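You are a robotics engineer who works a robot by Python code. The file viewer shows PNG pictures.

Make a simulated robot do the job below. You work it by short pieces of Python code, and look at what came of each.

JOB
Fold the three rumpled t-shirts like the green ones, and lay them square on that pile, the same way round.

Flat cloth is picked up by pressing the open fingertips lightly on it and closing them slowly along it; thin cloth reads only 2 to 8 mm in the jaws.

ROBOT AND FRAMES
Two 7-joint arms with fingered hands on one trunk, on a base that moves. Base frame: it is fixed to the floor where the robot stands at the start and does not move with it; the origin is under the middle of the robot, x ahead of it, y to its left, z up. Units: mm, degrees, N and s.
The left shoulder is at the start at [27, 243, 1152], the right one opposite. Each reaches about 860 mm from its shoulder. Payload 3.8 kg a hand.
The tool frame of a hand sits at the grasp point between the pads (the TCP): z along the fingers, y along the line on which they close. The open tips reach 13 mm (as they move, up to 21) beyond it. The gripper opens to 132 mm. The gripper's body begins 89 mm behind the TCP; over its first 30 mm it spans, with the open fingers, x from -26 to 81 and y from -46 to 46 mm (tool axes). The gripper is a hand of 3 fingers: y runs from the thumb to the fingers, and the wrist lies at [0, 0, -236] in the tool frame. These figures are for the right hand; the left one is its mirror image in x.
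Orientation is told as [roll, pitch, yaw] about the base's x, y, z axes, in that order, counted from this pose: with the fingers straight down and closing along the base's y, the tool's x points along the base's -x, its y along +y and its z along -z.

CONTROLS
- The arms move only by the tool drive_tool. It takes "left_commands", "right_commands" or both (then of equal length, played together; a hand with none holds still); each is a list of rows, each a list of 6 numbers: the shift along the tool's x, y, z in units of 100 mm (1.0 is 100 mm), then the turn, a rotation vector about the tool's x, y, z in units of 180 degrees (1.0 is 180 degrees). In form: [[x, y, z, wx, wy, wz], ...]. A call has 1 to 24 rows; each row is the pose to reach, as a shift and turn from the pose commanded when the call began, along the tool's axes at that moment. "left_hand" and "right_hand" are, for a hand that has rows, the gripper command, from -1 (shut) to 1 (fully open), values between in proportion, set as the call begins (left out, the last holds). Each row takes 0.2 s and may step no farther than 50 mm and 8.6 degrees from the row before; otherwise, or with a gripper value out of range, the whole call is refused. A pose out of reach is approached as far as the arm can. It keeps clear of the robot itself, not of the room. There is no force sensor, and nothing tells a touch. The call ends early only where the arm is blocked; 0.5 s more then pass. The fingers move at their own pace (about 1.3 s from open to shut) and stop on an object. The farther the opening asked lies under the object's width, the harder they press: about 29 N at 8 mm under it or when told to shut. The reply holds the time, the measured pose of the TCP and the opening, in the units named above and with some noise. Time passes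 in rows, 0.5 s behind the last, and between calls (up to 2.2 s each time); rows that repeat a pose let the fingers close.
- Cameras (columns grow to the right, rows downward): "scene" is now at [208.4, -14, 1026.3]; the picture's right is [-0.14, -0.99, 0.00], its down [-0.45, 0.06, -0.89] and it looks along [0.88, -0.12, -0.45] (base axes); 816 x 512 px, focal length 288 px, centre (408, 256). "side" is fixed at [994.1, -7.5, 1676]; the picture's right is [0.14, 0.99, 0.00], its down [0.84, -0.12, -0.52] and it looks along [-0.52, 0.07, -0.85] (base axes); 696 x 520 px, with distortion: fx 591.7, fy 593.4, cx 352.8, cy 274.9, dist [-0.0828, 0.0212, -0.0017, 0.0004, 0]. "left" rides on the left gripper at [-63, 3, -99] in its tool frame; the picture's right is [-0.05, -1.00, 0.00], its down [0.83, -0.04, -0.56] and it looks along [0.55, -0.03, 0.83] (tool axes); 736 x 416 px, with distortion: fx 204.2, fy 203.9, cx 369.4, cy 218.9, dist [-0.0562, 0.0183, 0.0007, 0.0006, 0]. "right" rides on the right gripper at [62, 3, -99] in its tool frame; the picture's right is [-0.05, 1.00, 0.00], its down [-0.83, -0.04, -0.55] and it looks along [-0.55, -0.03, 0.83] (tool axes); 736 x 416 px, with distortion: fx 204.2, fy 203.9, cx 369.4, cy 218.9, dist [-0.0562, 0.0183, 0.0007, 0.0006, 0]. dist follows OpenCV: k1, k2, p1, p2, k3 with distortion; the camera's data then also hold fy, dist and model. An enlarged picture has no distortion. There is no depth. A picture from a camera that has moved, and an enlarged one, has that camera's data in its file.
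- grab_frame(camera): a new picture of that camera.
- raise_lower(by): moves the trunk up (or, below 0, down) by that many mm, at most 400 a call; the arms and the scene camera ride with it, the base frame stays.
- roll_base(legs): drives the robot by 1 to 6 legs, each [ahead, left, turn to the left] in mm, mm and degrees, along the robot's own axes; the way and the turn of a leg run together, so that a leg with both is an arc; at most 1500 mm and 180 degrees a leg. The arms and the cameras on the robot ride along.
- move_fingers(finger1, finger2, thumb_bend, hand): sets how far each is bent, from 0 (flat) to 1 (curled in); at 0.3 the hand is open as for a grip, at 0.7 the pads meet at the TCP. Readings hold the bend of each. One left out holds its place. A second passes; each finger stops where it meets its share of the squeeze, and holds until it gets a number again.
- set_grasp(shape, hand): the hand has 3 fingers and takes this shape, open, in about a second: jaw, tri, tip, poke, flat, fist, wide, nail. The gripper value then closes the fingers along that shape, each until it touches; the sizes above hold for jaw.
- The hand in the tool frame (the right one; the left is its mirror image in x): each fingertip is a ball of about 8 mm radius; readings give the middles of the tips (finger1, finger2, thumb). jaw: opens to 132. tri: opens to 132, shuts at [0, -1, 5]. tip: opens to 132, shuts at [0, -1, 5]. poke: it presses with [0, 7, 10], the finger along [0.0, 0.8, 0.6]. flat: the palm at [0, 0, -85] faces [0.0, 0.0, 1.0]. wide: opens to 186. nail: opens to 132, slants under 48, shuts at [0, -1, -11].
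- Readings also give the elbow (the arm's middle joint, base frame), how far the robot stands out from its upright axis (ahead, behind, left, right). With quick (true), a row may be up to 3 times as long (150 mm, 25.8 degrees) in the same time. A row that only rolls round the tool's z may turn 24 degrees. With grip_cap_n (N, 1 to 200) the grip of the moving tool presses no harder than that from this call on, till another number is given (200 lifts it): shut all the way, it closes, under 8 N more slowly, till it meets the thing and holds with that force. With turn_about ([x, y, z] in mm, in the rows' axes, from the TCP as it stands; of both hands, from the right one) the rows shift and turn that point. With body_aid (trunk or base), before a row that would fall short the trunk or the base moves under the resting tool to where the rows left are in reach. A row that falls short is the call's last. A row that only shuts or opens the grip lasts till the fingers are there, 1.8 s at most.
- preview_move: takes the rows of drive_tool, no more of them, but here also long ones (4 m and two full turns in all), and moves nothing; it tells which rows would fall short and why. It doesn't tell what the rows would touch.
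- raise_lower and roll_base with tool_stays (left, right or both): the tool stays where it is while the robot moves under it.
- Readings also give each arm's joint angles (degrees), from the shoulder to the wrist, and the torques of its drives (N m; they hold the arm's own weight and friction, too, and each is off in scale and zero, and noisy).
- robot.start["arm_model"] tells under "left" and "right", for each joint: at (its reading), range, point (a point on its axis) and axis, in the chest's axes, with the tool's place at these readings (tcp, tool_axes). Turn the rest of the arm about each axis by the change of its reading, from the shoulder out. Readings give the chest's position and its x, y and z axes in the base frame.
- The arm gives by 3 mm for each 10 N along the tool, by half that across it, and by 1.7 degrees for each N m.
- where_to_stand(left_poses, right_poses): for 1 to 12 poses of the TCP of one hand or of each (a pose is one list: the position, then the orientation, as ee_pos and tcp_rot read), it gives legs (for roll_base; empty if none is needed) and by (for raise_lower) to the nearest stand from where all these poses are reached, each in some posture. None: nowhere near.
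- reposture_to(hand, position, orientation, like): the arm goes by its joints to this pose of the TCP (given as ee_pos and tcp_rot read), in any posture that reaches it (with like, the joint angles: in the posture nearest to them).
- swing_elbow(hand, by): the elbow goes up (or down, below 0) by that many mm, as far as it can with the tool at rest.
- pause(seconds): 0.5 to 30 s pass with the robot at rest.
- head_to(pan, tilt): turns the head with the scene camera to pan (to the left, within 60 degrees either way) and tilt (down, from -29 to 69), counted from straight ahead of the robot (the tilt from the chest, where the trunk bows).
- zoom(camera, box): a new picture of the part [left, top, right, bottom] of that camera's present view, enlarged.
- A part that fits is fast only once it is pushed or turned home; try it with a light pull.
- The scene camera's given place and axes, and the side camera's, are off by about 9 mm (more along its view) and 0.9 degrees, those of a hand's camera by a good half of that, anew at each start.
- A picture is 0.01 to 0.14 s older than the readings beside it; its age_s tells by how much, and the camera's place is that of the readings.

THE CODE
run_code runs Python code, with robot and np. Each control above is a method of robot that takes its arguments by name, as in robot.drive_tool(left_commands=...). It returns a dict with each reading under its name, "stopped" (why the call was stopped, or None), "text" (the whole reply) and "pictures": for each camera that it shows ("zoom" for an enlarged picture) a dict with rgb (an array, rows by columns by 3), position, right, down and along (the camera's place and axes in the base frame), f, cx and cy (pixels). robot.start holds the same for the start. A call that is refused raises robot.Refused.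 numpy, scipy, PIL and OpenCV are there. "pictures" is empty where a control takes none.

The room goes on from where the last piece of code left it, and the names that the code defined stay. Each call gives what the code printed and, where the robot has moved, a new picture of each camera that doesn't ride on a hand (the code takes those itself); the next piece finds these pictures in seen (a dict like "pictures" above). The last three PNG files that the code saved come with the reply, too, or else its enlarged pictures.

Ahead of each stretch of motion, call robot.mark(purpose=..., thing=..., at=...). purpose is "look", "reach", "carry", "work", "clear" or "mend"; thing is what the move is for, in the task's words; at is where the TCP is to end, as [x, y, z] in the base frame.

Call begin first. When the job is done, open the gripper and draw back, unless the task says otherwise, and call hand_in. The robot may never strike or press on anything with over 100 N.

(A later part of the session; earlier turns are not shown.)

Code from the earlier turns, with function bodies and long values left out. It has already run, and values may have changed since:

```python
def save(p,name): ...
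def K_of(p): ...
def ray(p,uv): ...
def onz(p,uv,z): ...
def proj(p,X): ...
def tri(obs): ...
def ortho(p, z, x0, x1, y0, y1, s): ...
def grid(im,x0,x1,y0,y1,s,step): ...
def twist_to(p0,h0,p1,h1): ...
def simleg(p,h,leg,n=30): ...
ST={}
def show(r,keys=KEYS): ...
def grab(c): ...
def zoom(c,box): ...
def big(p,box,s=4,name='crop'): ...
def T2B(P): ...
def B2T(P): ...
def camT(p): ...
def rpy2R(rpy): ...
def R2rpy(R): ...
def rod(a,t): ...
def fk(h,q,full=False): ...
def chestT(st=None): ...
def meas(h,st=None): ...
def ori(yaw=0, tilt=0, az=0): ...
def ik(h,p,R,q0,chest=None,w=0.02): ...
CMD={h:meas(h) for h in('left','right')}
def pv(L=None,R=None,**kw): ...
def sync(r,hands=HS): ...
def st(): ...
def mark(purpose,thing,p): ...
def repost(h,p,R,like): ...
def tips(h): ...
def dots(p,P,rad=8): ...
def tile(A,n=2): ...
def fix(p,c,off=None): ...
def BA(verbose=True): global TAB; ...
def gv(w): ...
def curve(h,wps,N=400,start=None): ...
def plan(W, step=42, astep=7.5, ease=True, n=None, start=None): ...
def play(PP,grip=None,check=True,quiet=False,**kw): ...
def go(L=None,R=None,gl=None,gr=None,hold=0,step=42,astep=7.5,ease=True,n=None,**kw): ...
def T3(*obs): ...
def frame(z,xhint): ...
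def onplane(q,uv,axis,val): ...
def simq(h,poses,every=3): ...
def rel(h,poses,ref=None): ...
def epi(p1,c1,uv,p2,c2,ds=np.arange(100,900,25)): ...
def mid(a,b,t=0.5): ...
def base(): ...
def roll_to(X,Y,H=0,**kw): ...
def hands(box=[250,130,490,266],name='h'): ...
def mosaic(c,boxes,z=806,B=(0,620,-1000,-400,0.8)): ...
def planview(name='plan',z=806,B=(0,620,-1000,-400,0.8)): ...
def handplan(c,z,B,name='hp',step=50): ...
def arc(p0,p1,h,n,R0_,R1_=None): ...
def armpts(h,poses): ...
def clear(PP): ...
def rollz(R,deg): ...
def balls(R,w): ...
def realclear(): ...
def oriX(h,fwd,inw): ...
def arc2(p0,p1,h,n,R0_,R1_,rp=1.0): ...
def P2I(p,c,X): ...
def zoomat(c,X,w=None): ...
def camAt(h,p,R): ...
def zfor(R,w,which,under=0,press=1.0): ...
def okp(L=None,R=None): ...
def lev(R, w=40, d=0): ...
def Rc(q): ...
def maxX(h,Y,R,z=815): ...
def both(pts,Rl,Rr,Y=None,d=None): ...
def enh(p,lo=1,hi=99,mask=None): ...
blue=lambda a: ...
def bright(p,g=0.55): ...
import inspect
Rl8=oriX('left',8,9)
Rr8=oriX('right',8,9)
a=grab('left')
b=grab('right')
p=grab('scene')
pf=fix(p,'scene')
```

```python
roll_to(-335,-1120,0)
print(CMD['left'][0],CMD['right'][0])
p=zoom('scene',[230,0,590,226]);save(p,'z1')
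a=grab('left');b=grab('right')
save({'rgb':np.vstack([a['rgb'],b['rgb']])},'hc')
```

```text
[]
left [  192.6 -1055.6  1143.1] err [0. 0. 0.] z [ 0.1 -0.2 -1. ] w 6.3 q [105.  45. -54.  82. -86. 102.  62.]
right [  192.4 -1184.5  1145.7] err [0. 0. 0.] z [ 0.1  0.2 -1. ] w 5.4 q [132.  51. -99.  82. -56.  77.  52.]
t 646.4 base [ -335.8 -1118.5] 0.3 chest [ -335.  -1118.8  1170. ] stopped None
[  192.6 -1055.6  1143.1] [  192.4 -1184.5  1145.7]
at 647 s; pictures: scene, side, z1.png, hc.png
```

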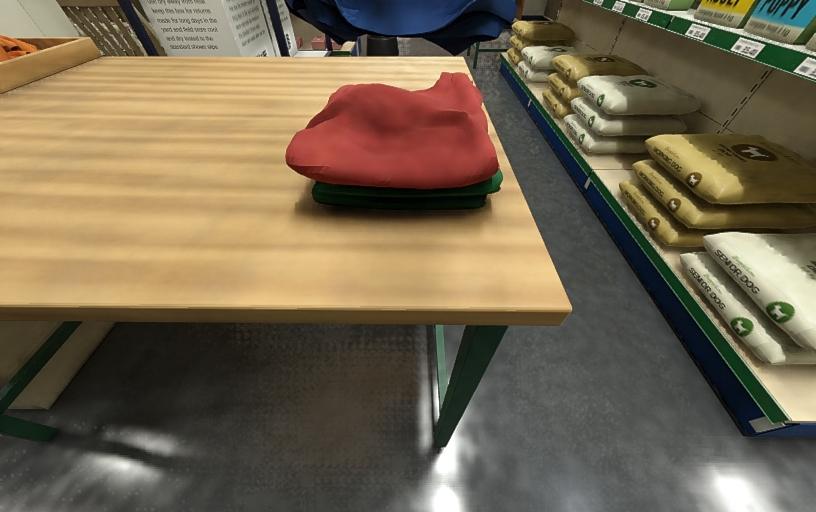

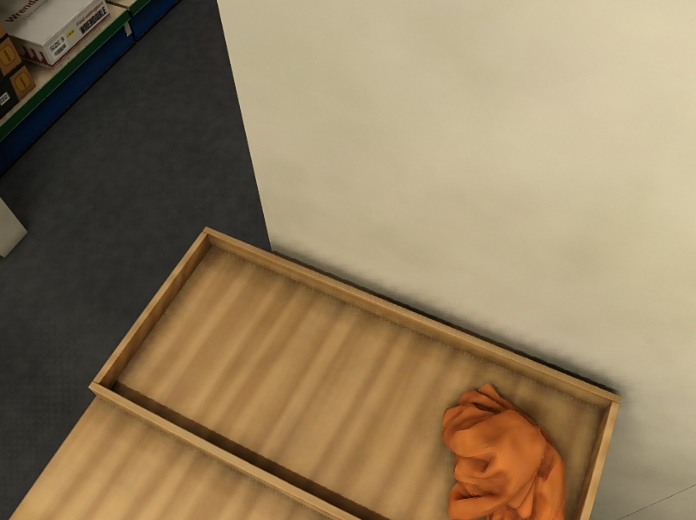

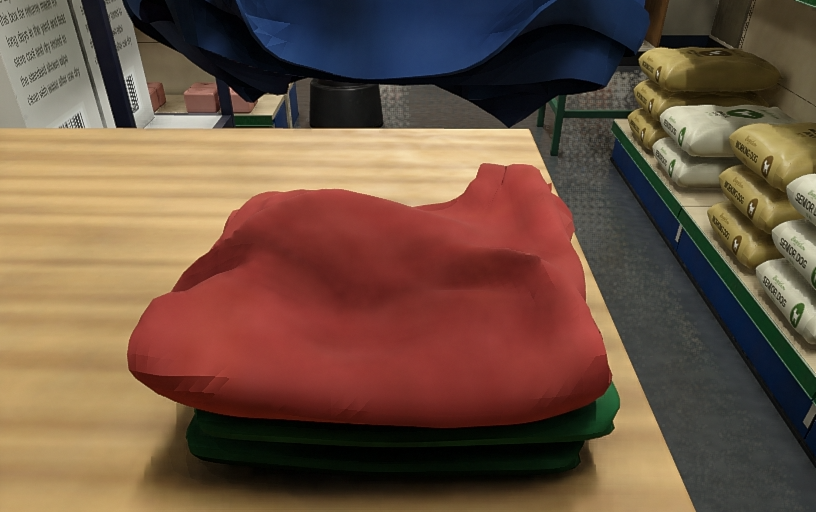

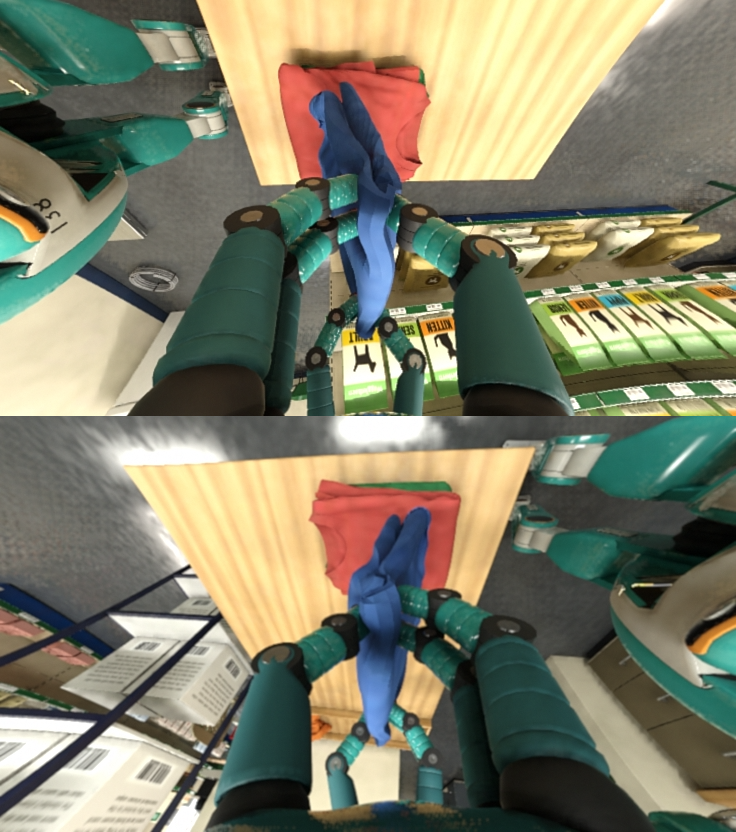

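```python
B=(40,420,-1280,-940,0.6)
a=handplan('left',865,B,None);b=handplan('right',865,B,None)
save({'rgb':np.hstack([a,b])},'hp')
zl=zoom('left',[250,30,460,190]);zr=zoom('right',[290,40,500,200]);save(zl,'zl');save(zr,'zr')
```

```text
at 647 s; pictures: hp.png, zl.png, zr.png
```

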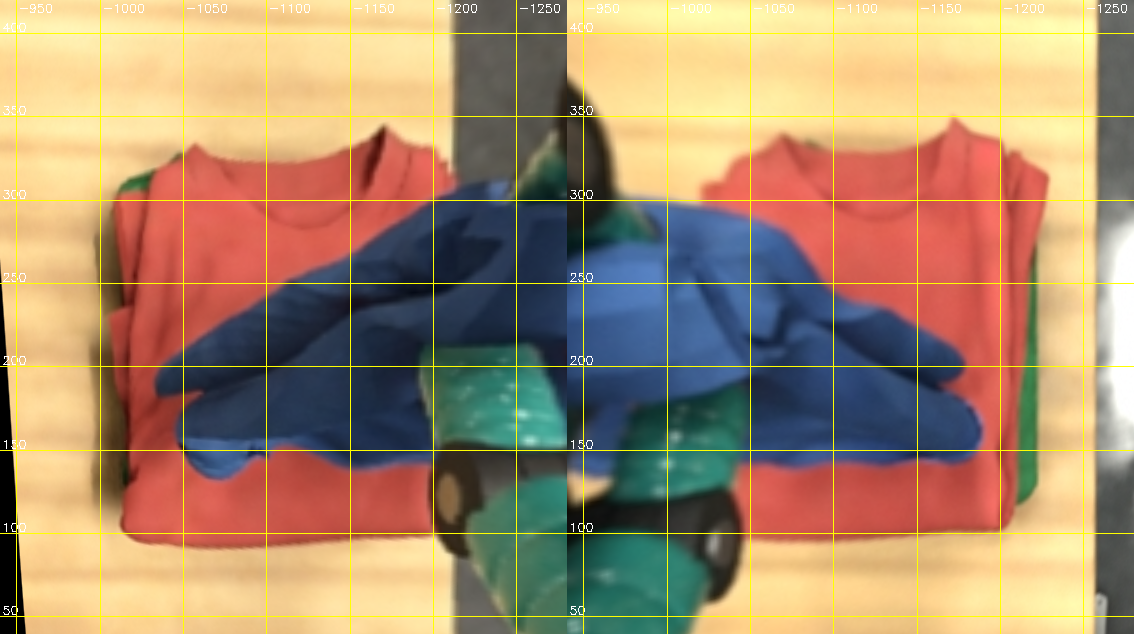

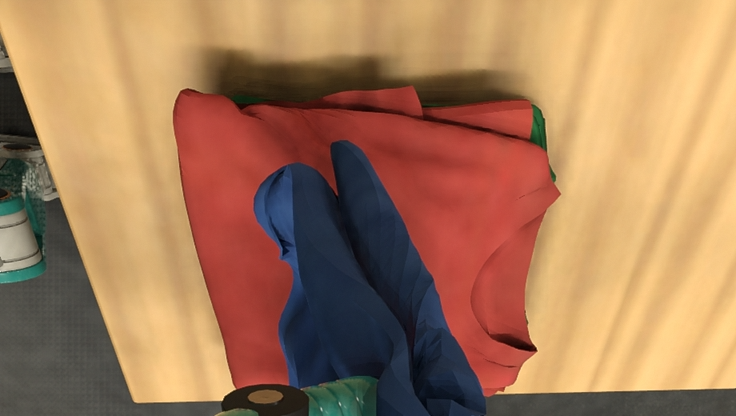

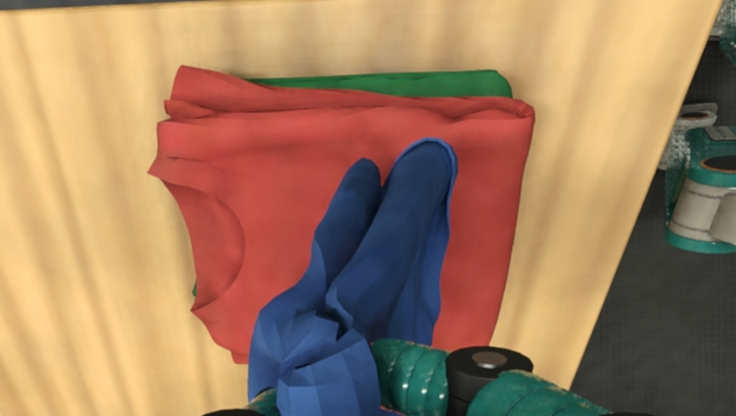

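```python
print(T3((zl,'left',(561,194)),(zr,'right',(191,311))))
print(T3((zl,'left',(537,349)),(zr,'right',(148,173))))
print(T3((zl,'left',(471,297)),(zr,'right',(244,250))))
z1=zoom('scene',[230,0,590,226])
print(T3((zl,'left',(537,349)),(z1,'scene',(483,164))))
print(T3((zl,'left',(180,92)),(z1,'scene',(130,350))))
print(T3((zr,'right',(533,110)),(z1,'scene',(610,372))))
print(T3((zl,'left',(340,141)),(z1,'scene',(170,50))))
print(T3((zr,'right',(368,158)),(z1,'scene',(612,80))))
for uv in [(290,190),(410,205),(520,252)]:
    for X in (200,250,300): print(uv,X,onplane(fix(z1,'scene'),uv,0,X))
```

```text
(array([  343.9, -1060.5,   849.9]), [2.3, 1.9])
(array([  348.2, -1170.8,   864.6]), [2.2, 2.7])
(array([  282.7, -1123.1,   876. ]), [3.0, 3.1])
(array([  342.7, -1167.3,   872.6]), [1.0, 1.3])
(array([  103. , -1012. ,   874.5]), [3.0, 3.2])
(array([  102.8, -1201.8,   864.4]), [0.3, 0.2])
(array([  186.9, -1024.1,   953.9]), [8.7, 8.4])
(array([  194.7, -1199.7,   943.8]), [9.2, 9.7])
(290, 190) 200 [  200.  -1065.5   901.4]
(290, 190) 250 [  250.  -1057.3   886.4]
(290, 190) 300 [  300.  -1049.1   871.4]
(410, 205) 200 [  200.  -1121.1   894.9]
(410, 205) 250 [  250.  -1121.1   878.9]
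(410, 205) 300 [  300.  -1121.2   862.9]
(520, 252) 200 [  200.  -1175.4   873.6]
(520, 252) 250 [  250.  -1183.5   854.4]
(520, 252) 300 [  300.  -1191.5   835.3]
at 647 s; pictures: 1277_zoom.png
```

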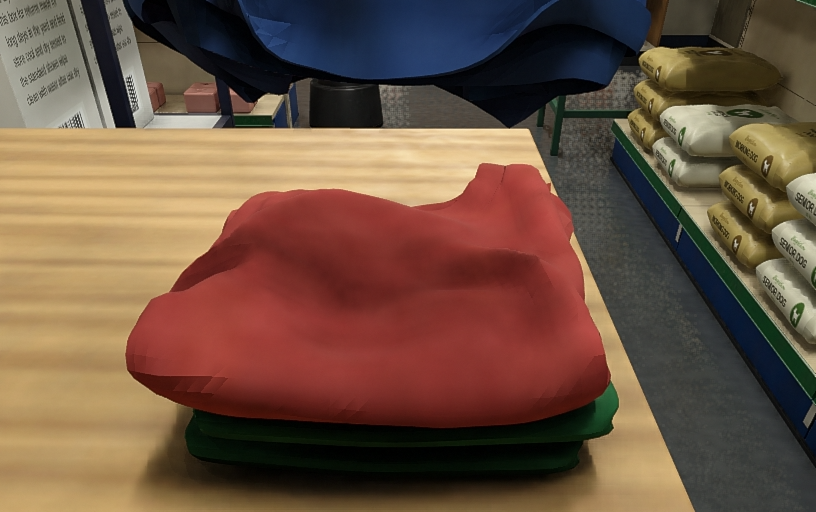

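```python
mark('carry','folded blue t-shirt',(131,-1114,902))
Rl28=oriX('left',28,9);Rr28=oriX('right',28,9)
go(**both([(290,1140),(372,1116),(388,1076)],[oriX('left',20,9),Rl28,Rl28],[oriX('right',20,9),Rr28,Rr28],Y=-1114,d=64),step=30,hold=2)
z1=zoom('scene',[270,0,550,176]);save(z1,'z1')
a=grab('left');b=grab('right')
save({'rgb':np.vstack([a['rgb'],b['rgb']])},'hc')
```

```text
left [  386.6 -1047.6  1077.4] err [-1.4  2.4  1.4] z [ 0.5 -0.2 -0.9] w 6.4 q [ 104.   31.  -61.   47. -105.   75.   35.]
right [  388.8 -1177.6  1076.8] err [0.8 0.4 0.8] z [ 0.5  0.2 -0.9] w 4.5 q [118.  32. -99.  46. -71.  60.  35.]
t 649.2 base [ -335.9 -1118.2] 0.3 chest [ -334.7 -1119.   1168.7] stopped None
at 650 s; pictures: scene, side, z1.png, hc.png
```

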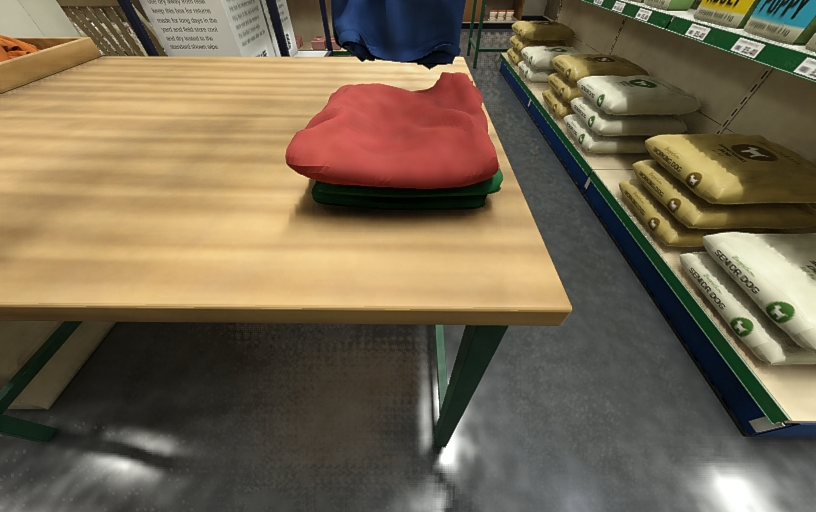

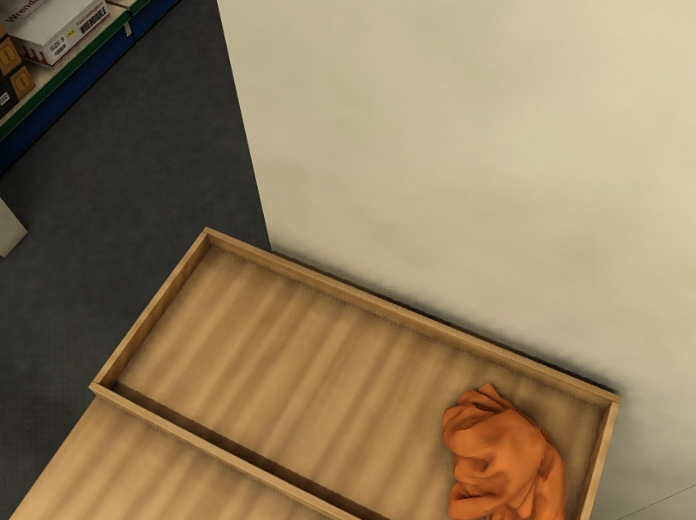

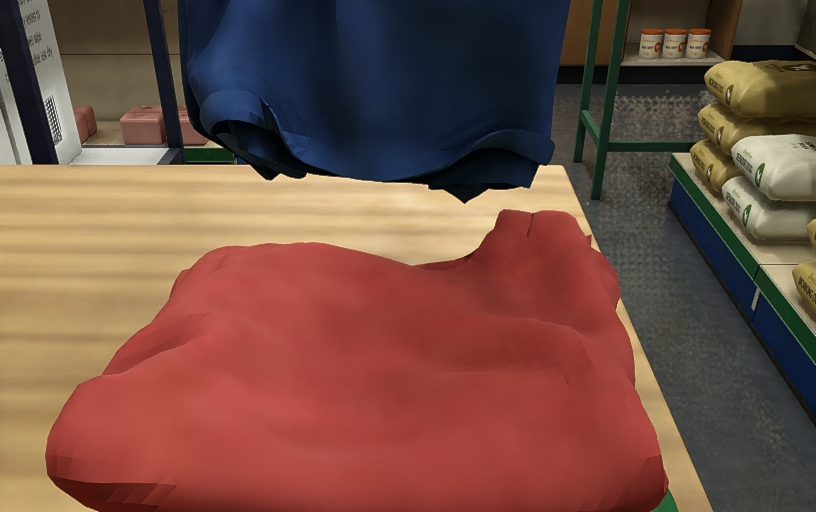

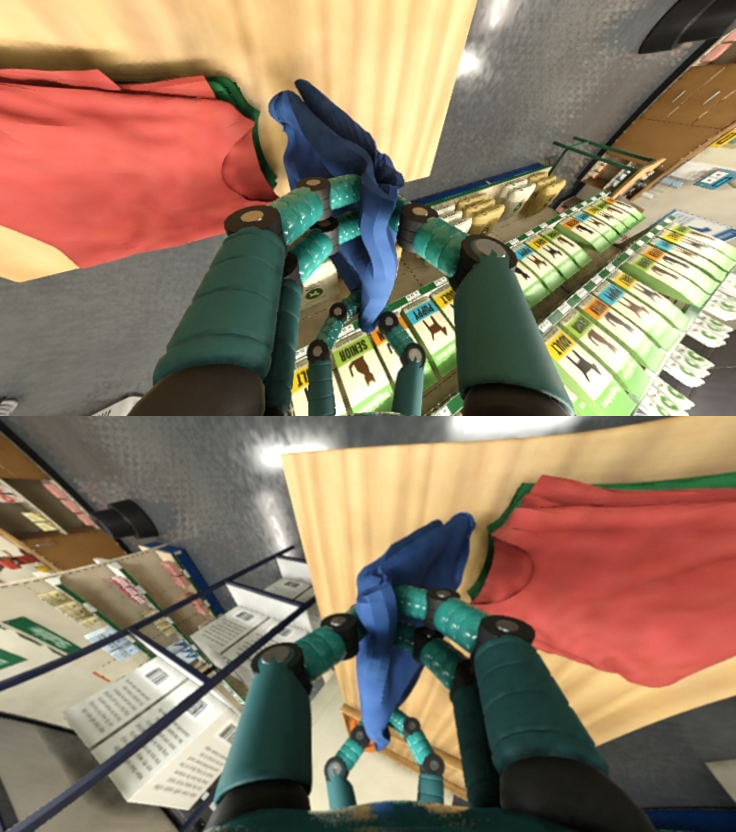

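```python
for uv in [(370,180),(187,110),(555,150),(466,203)]:
    print(uv,onplane(fix(z1,'scene'),uv,0,360),onplane(fix(z1,'scene'),uv,0,400))
Rl34=oriX('left',34,9);Rr34=oriX('right',34,9)
go(**both([(366,1062),(330,1048),(292,1030),(255,1005)],[oriX('left',30,9),oriX('left',32,9),Rl34,Rl34],[oriX('right',30,9),oriX('right',32,9),Rr34,Rr34],Y=-1115,d=64),step=18,hold=1)
z1=zoom('scene',[270,0,550,176]);save(z1,'z1')
a=grab('left');b=grab('right')
save({'rgb':np.vstack([a['rgb'],b['rgb']])},'hc')
```

```text
(370, 180) [  360.  -1100.6   882.1] [  400.  -1098.9   872.5]
(187, 110) [  360.  -1013.5   911.3] [  400.  -1004.8   903.9]
(555, 150) [  360.  -1192.4   894.4] [  400.  -1198.2   885.7]
(466, 203) [  360.  -1149.6   871.8] [  400.  -1151.9   861.3]
left [  252.6 -1049.6  1005.2] err [-2.4  1.4  0.2] z [ 0.6 -0.2 -0.8] w 6.4 q [  90.   49.  -64.  102. -120.   76.   71.]
right [  255.7 -1177.1  1006. ] err [0.7 1.9 1. ] z [ 0.6  0.2 -0.8] w 4.5 q [ 128.   48. -116.  102. -102.   41.   87.]
t 653.2 base [ -335.9 -1118.2] 0.3 chest [ -334.5 -1119.2  1167.2] stopped None
at 655 s; pictures: scene, side, z1.png, hc.png
```

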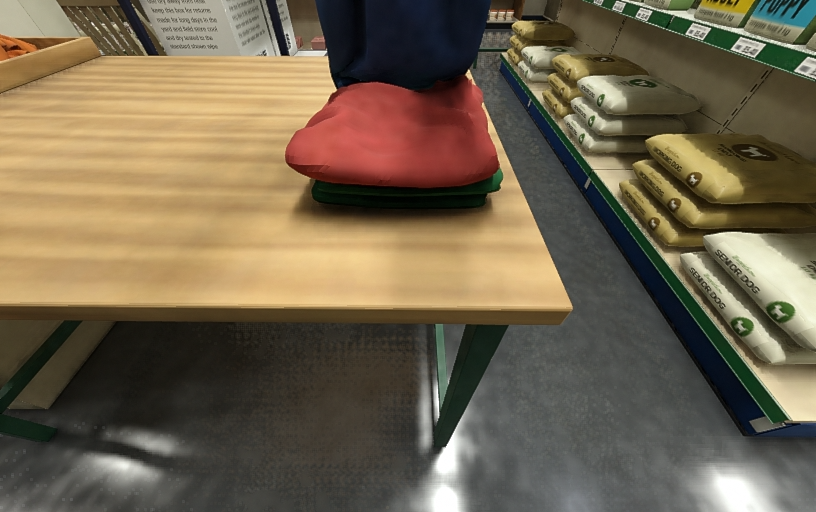

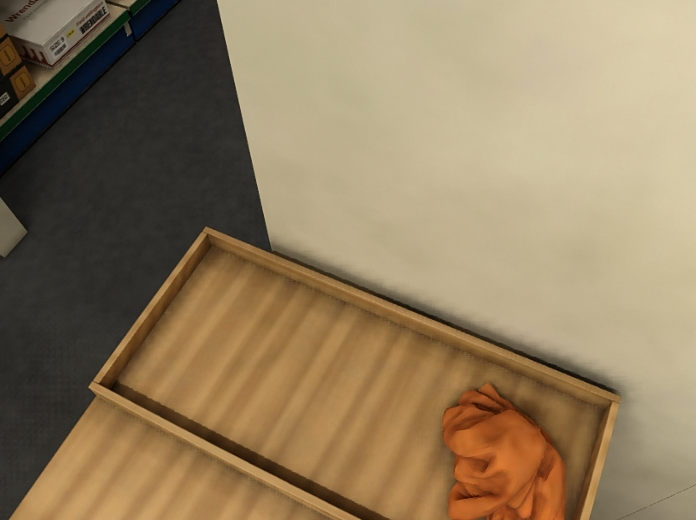

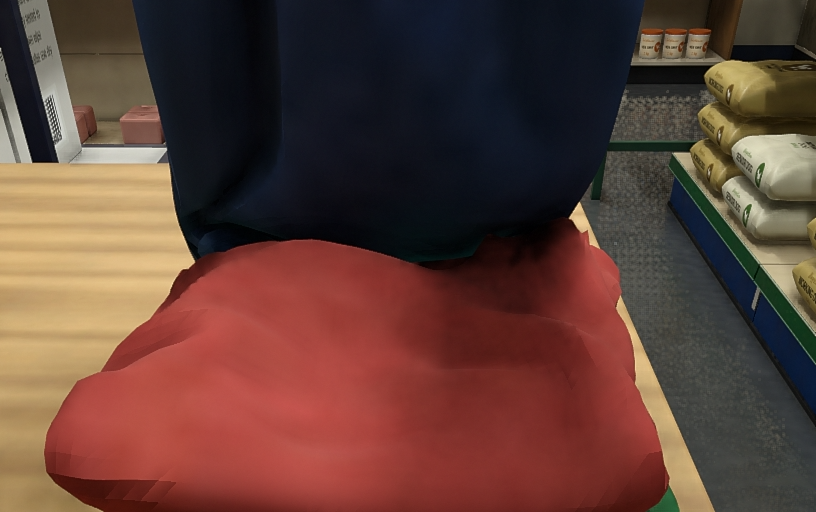

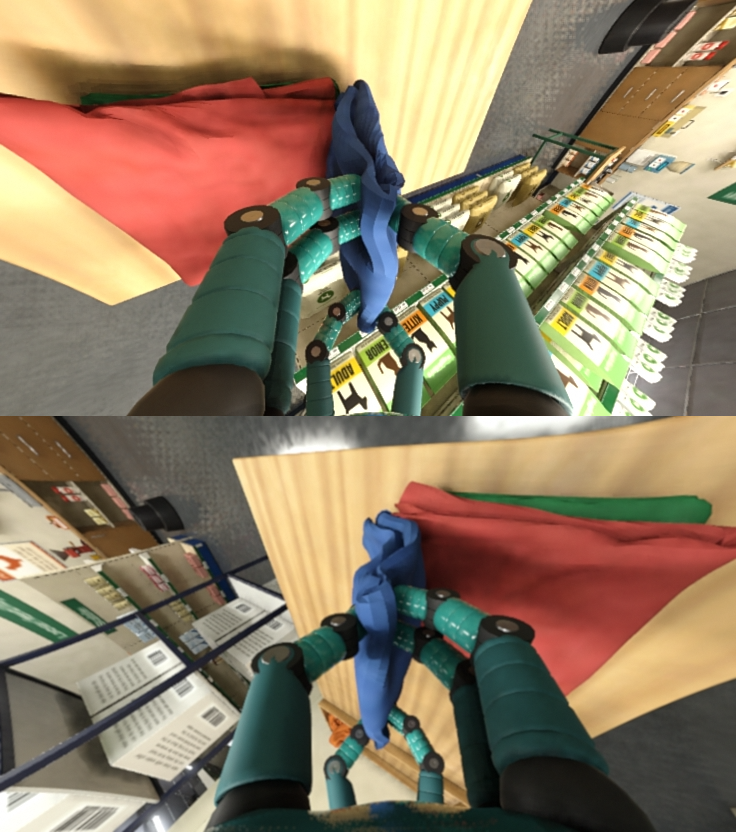

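```python
zl=zoom('left',[270,55,430,145]);zr=zoom('right',[320,55,480,145]);save({'rgb':np.vstack([bright(zl)['rgb'] if isinstance(bright(zl),dict) else bright(zl),zr['rgb']])},'zl')
```

```text
at 656 s; pictures: zl.png
```

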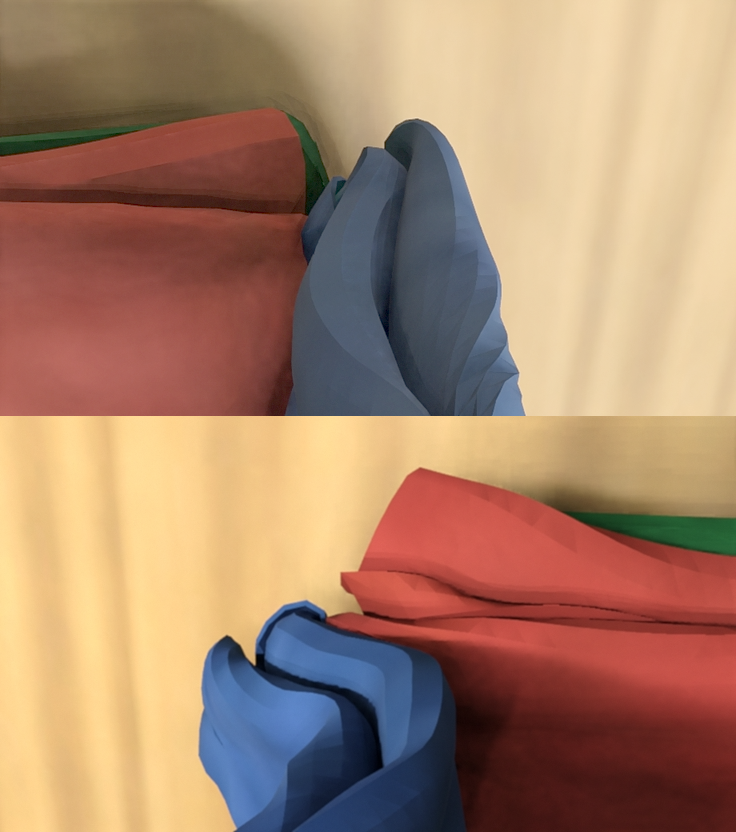

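```python
Rl36=oriX('left',36,9);Rr36=oriX('right',36,9)
go(**both([(215,992),(180,968),(153,938),(140,912)],[Rl34,Rl34,Rl36,Rl36],[Rr34,Rr34,Rr36,Rr36],Y=-1116,d=64),step=18,hold=1)
a=grab('left');b=grab('right')
save({'rgb':np.vstack([a['rgb'],b['rgb']])},'hc')
B=(40,420,-1280,-940,0.6)
a=handplan('left',880,B,None);b=handplan('right',880,B,None)
save({'rgb':np.hstack([a,b])},'hp')
```

```text
left [  139.5 -1051.6   914.6] err [-0.5  0.4  2.6] z [ 0.6 -0.2 -0.8] w 6.4 q [  78.   51.  -70.  126. -139.   81.   91.]
right [  141.6 -1179.7   911.8] err [ 1.6  0.3 -0.2] z [ 0.6  0.2 -0.8] w 4.5 q [ 118.   47. -116.  126. -137.   55.  123.]
t 658.8 base [ -335.9 -1118.2] 0.3 chest [ -335.8 -1118.9  1168. ] stopped None
at 659 s; pictures: scene, side, hc.png, hp.png
```

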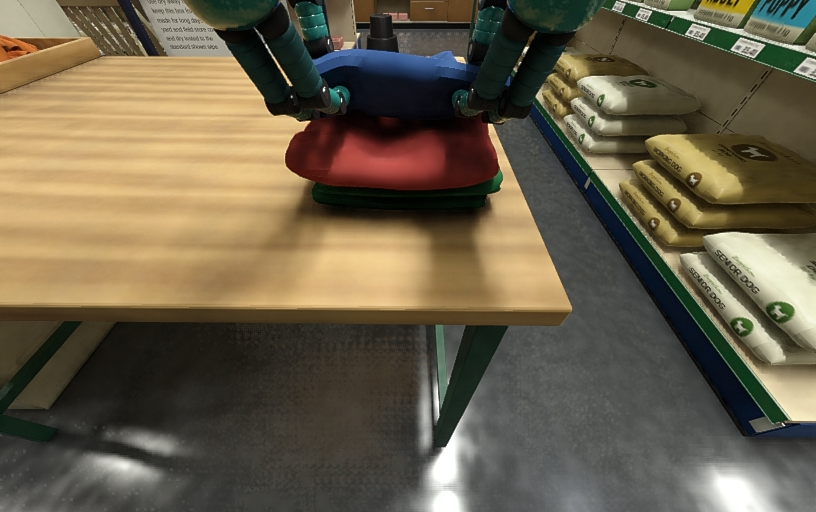

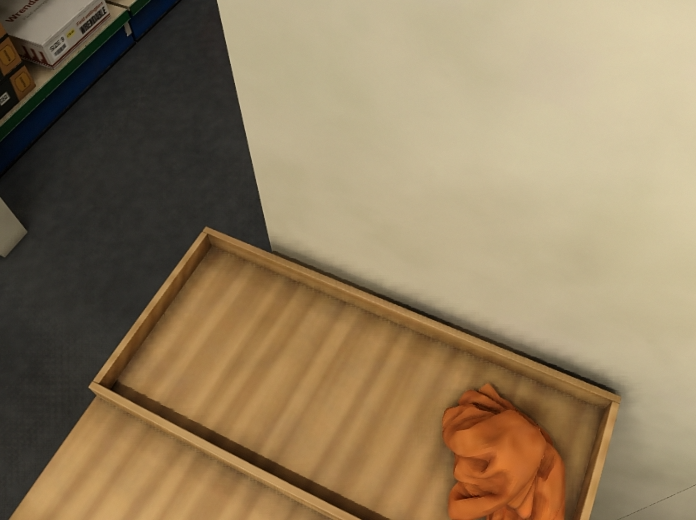

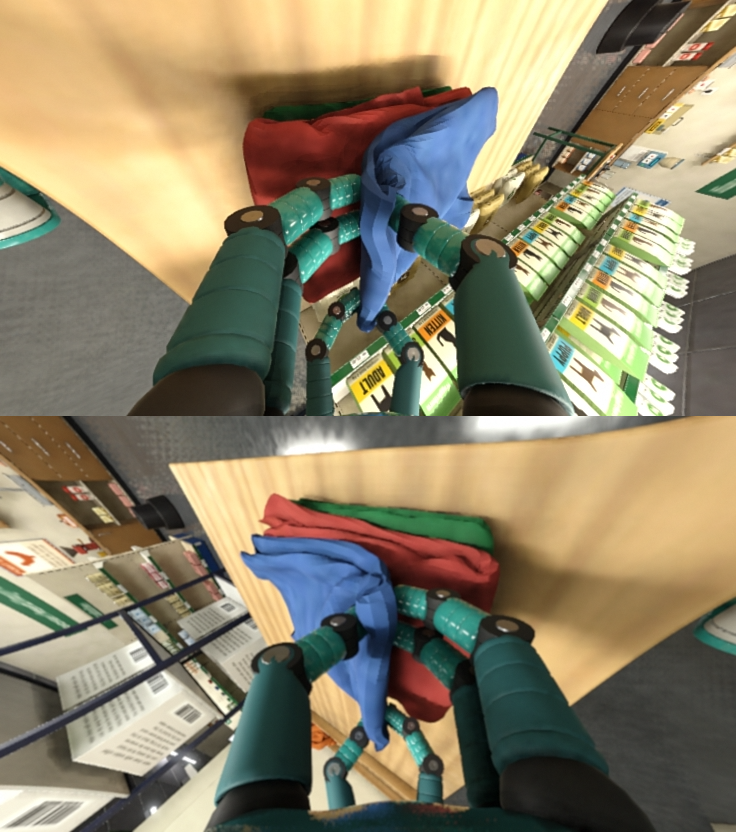

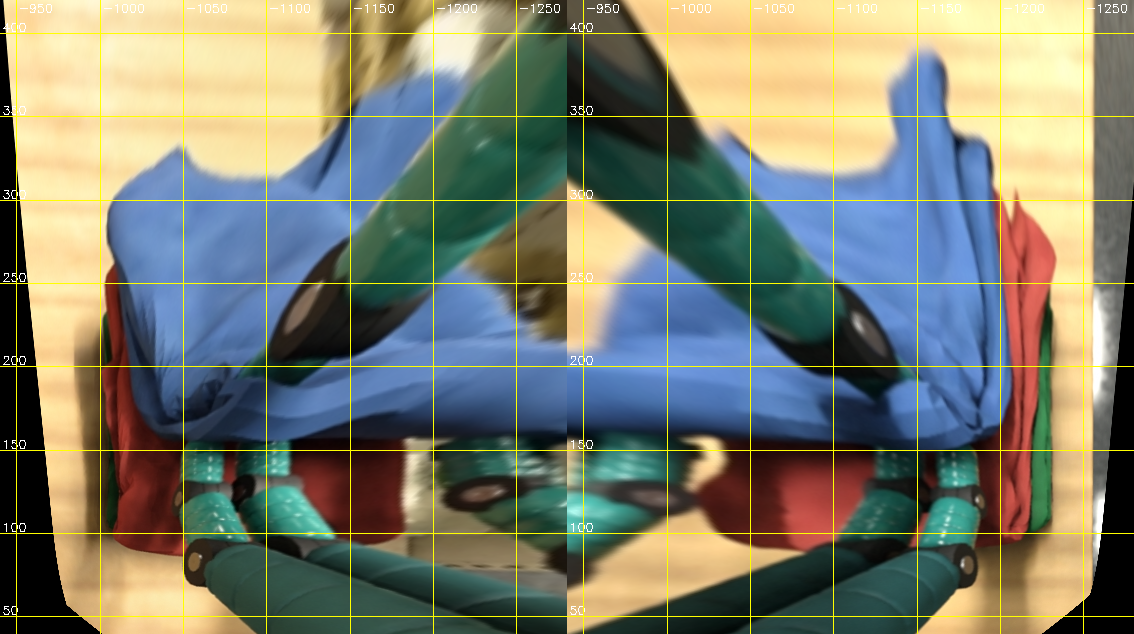

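```python
zl=zoom('left',[370,70,570,250]);zr=zoom('right',[200,65,400,245]);save(zl,'zl');save(zr,'zr');print(zl['rgb'].shape)
```

```text
(416, 736, 3)
at 659 s; pictures: zl.png, zr.png
```

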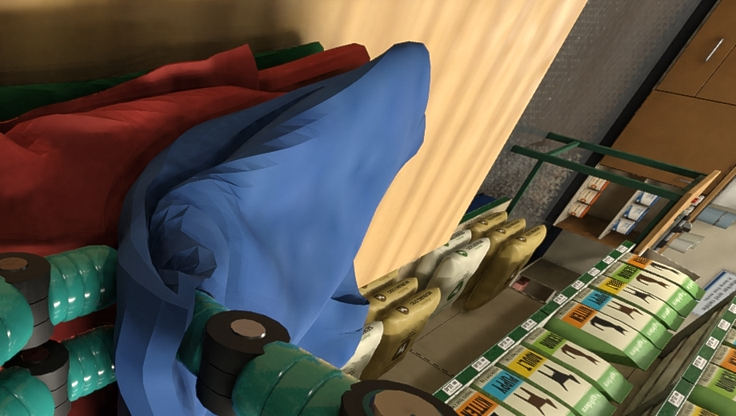

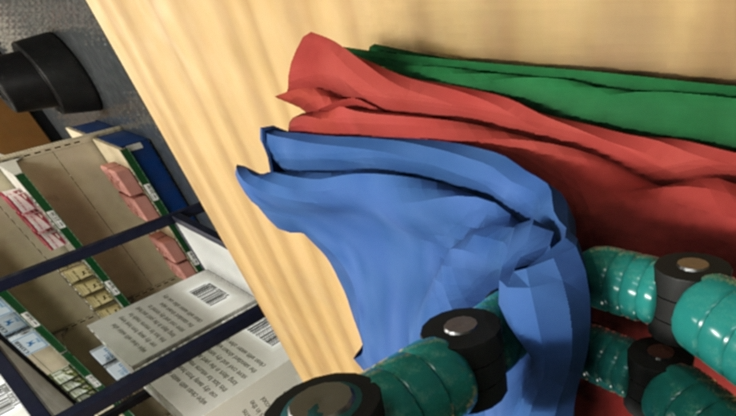

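```python
print(T3((zl,'left',(421,146)),(zr,'right',(357,357))))
print(T3((zl,'left',(368,303)),(zr,'right',(245,195))))
print(T3((zl,'left',(368,303)),(zr,'right',(237,168))))
print(tips('left'),tips('right'))
```

```text
(array([  327.3, -1047.2,   883.1]), [1.2, 0.7])
(array([  363.6, -1156. ,   884.2]), [7.9, 9.5])
(array([  378.3, -1165.6,   877.4]), [5.6, 7.0])
[[  134.  -1041.2   903.7]
 [  134.5 -1064.2   907.5]
 [  151.  -1052.5   918.9]] [[  134.4 -1190.3   899.1]
 [  136.  -1167.1   902.8]
 [  152.1 -1178.6   915.1]]
at 659 s; pictures: none, as the robot has not moved
```

```python
go(L=[((136,-1051,903),Rl36)],R=[((133,-1179,900),Rr36)],n=2,hold=1,quiet=True)
mark('clear','folded blue t-shirt',(70,-1114,985))
go(L=[((132,-1051,906),Rl36)],R=[((129,-1179,903),Rr36)],gl=40,gr=40,n=3,hold=1,quiet=True)
go(**both([(96,914),(70,942),(70,985)],[oriX('left',32,9),oriX('left',24,9),oriX('left',15,9)],[oriX('right',32,9),oriX('right',24,9),oriX('right',15,9)],Y=-1115,d=64),step=22,hold=1)
B=(40,420,-1280,-940,0.6)
a=handplan('left',900,B,None);b=handplan('right',900,B,None)
save({'rgb':np.hstack([a,b])},'hp')
z1=zoom('scene',[270,30,550,220]);save(z1,'z1')
a=grab('left');b=grab('right')
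save({'rgb':np.vstack([a['rgb'],b['rgb']])},'hc')
```

```text
left [   70.  -1050.5   986.9] err [0.  0.5 1.9] z [ 0.2 -0.2 -0.9] w 40.2 q [  86.   53.  -58.  127. -102.   89.   89.]
right [   71.1 -1178.7   986.1] err [1.1 0.3 1.1] z [ 0.3  0.2 -0.9] w 40.7 q [ 133.   55. -114.  126.  -88.   47.   94.]
t 663.4 base [ -335.9 -1118.2] 0.3 chest [ -335.4 -1119.8  1168.9] stopped None
at 663 s; pictures: scene, side, hp.png, z1.png, hc.png
```

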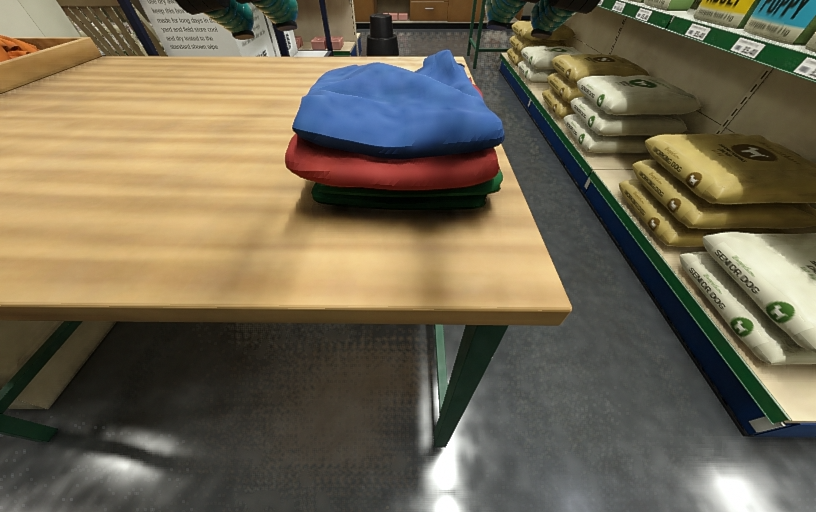

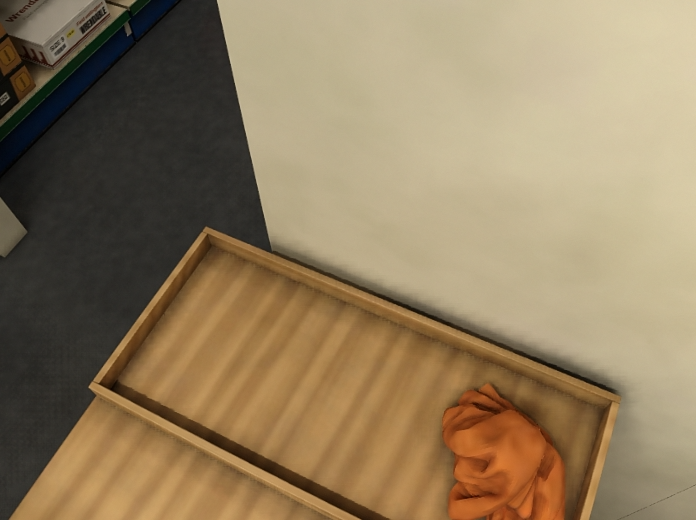

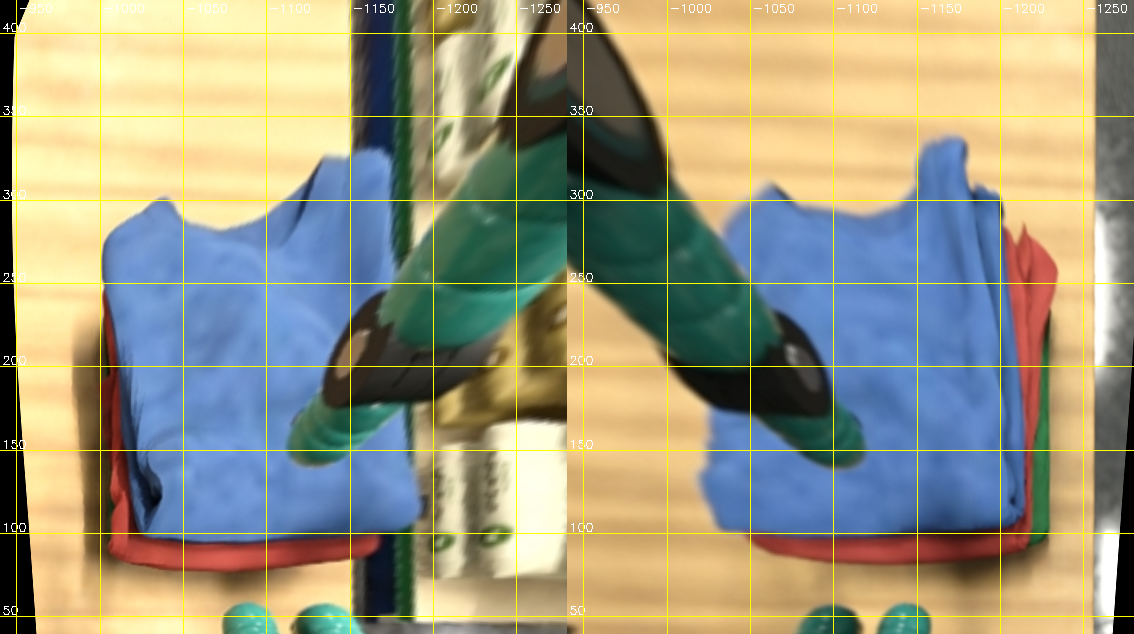

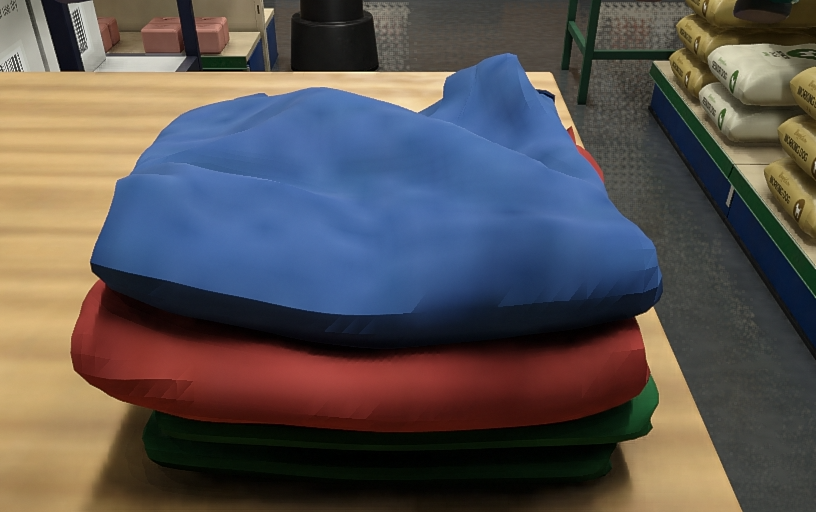

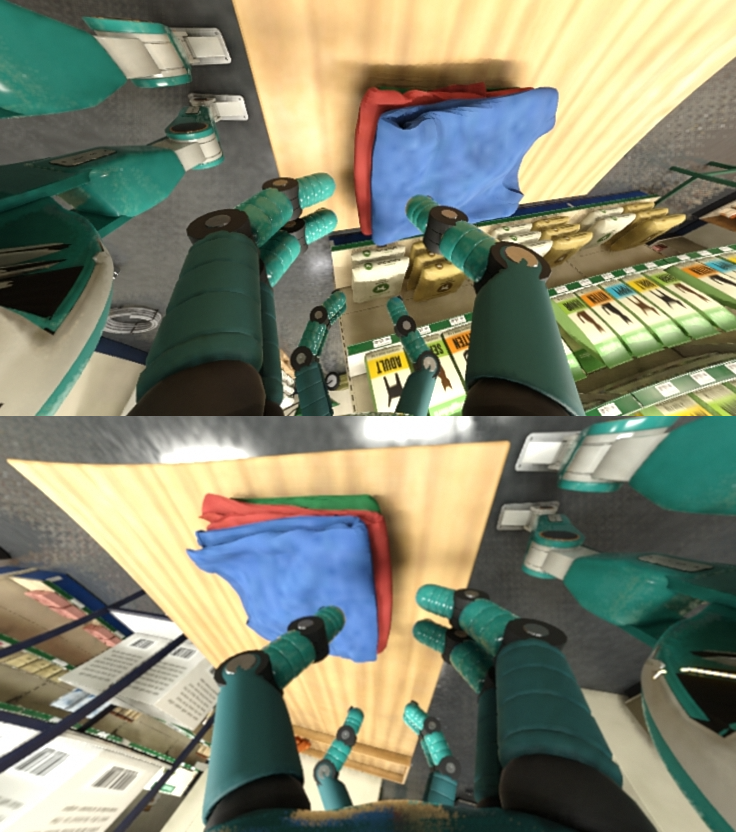

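```python
zs=zoom('side',[400,360,640,520]);save(zs,'zs')
print({k:v for k,v in ST.items() if 'stand' in k or 'reach' in k or 'out' in k})
print(list(ST.keys()))
```

```text
{'stands out': [461.0, 280.0, 466.0, 420.0], "left joints allow a turn about the tool's z of": [260.0, -90.0], "right joints allow a turn about the tool's z of": [100.0, -260.0]}
['stopped', 't', 'left_ee_pos', 'left_tcp_rot', 'left_grip_width', 'left_shape', 'left_bend', 'left_fingertips', 'left_joint angles', 'left_joint torques', 'left_elbow', 'right_ee_pos', 'right_tcp_rot', 'right_grip_width', 'right_shape', 'right_bend', 'right_fingertips', 'right_joint angles', 'right_joint torques', 'right_elbow', 'trunk travel left (down, up)', 'robot x, y, heading', 'stands out', 'chest position', 'chest axes', 'head pan, tilt', 'cut short', "left joints allow a turn about the tool's z of", "right joints allow a turn about the tool's z of", 'stopped in row 4 (right hand)']
at 663 s; pictures: zs.png
```

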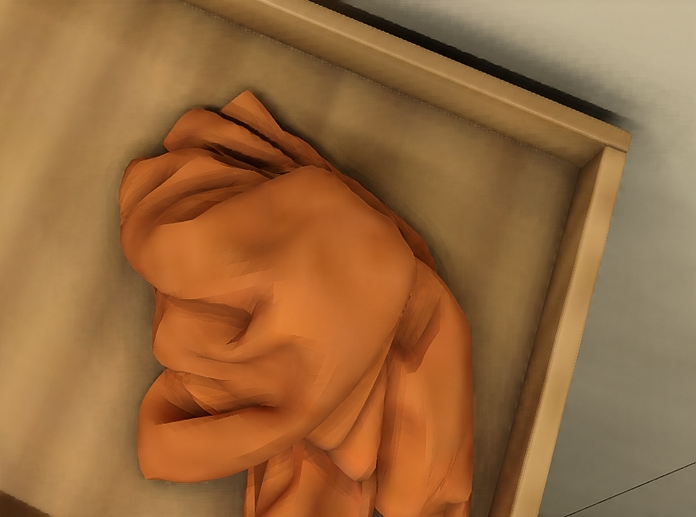

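```python
pf=fix(grab('scene'),'scene')
print(onz(pf,(50,433),0),onz(pf,(443,445),0),onz(pf,(45,405),0))
print(ST['trunk travel left (down, up)'],B2T(ST['left_elbow']),B2T(ST['right_elbow']))
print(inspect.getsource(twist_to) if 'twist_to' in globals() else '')
z2=zoom('scene',[0,10,136,95]);save(z2,'z2')
```

```text
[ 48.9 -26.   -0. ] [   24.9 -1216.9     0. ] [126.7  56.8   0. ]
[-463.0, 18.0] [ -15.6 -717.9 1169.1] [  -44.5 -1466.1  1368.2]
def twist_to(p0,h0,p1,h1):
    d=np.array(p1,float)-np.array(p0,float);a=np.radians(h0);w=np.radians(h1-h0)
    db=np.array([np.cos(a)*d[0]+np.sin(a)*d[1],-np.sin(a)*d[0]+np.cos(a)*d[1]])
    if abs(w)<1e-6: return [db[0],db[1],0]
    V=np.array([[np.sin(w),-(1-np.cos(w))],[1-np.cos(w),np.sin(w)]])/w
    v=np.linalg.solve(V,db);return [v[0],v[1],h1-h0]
at 663 s; pictures: z2.png
```

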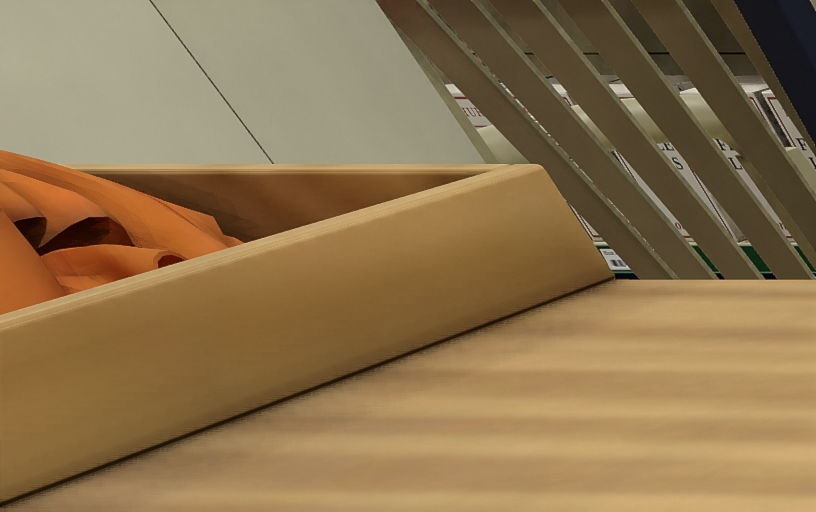

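```python
mark('reach','orange t-shirt',(550,-275,830))
roll_to(-215,-375,30)
r=robot.head_to(pan=-18,tilt=25);sync(r,())
z1=zoomat('scene',np.array([590,-190,850.]),150);save(z1,'z1')
```

```text
[]
left [ 100.1 -106.8  985.8] err [0. 0. 0.] z [ 0.3 -0.  -0.9] w 40.2 q [  86.   53.  -58.  127. -102.   89.   89.]
right [ 165.9 -217.7  986.7] err [0. 0. 0.] z [ 0.1  0.3 -0.9] w 40.7 q [ 133.   55. -114.  126.  -88.   47.   94.]
t 669.9 base [-218.2 -366.8] 29.8 chest [-216.7 -366.6 1168.2] stopped None
at 671 s; pictures: scene, side, z1.png
```

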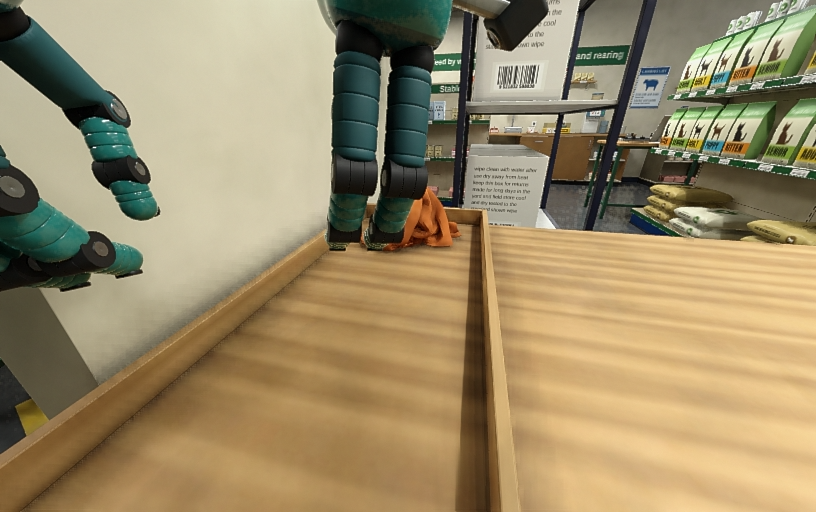

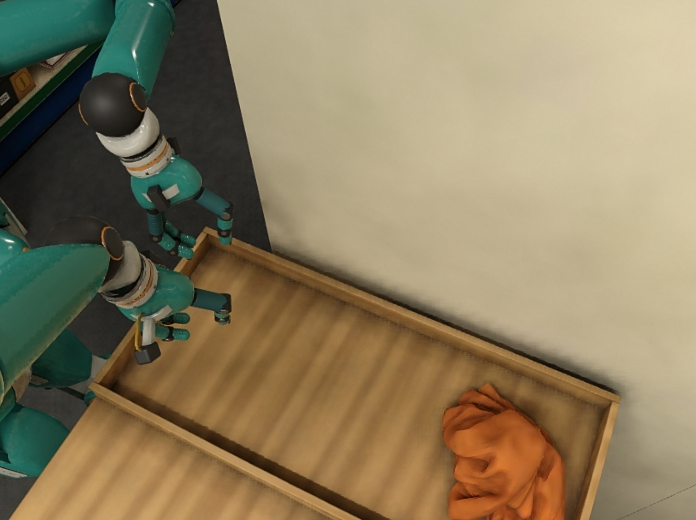

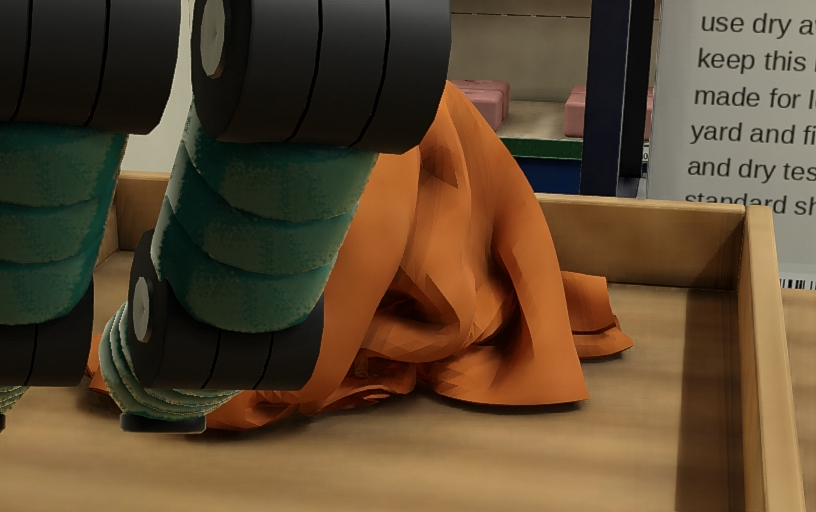

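```python
Rh=oriX('right',30,5)
go(R=[((330,-270,990),oriX('right',24,7)),((490,-290,950),Rh)],hold=1)
a=grab('right');save(a,'hr')
z1=zoomat('scene',np.array([590,-190,850.]),150);save(z1,'z1')
zr=zoomat('right',np.array([590,-230,830.]),260);save(zr,'zr')
```

```text
left [ 101.  -106.9  987.1] err [ 0.9 -0.   1.3] z [ 0.3 -0.  -0.9] w 40.2 q [  87.   54.  -58.  127. -102.   90.   89.]
right [ 489.  -290.   948.6] err [-1.   0.  -1.4] z [ 0.5  0.1 -0.9] w 40.7 q [ 120.   56. -124.   85.  -94.   46.   87.]
t 673.7 base [-218.1 -366.9] 29.8 chest [-216.2 -367.  1166.4] stopped None
at 674 s; pictures: scene, side, hr.png, z1.png, zr.png
```

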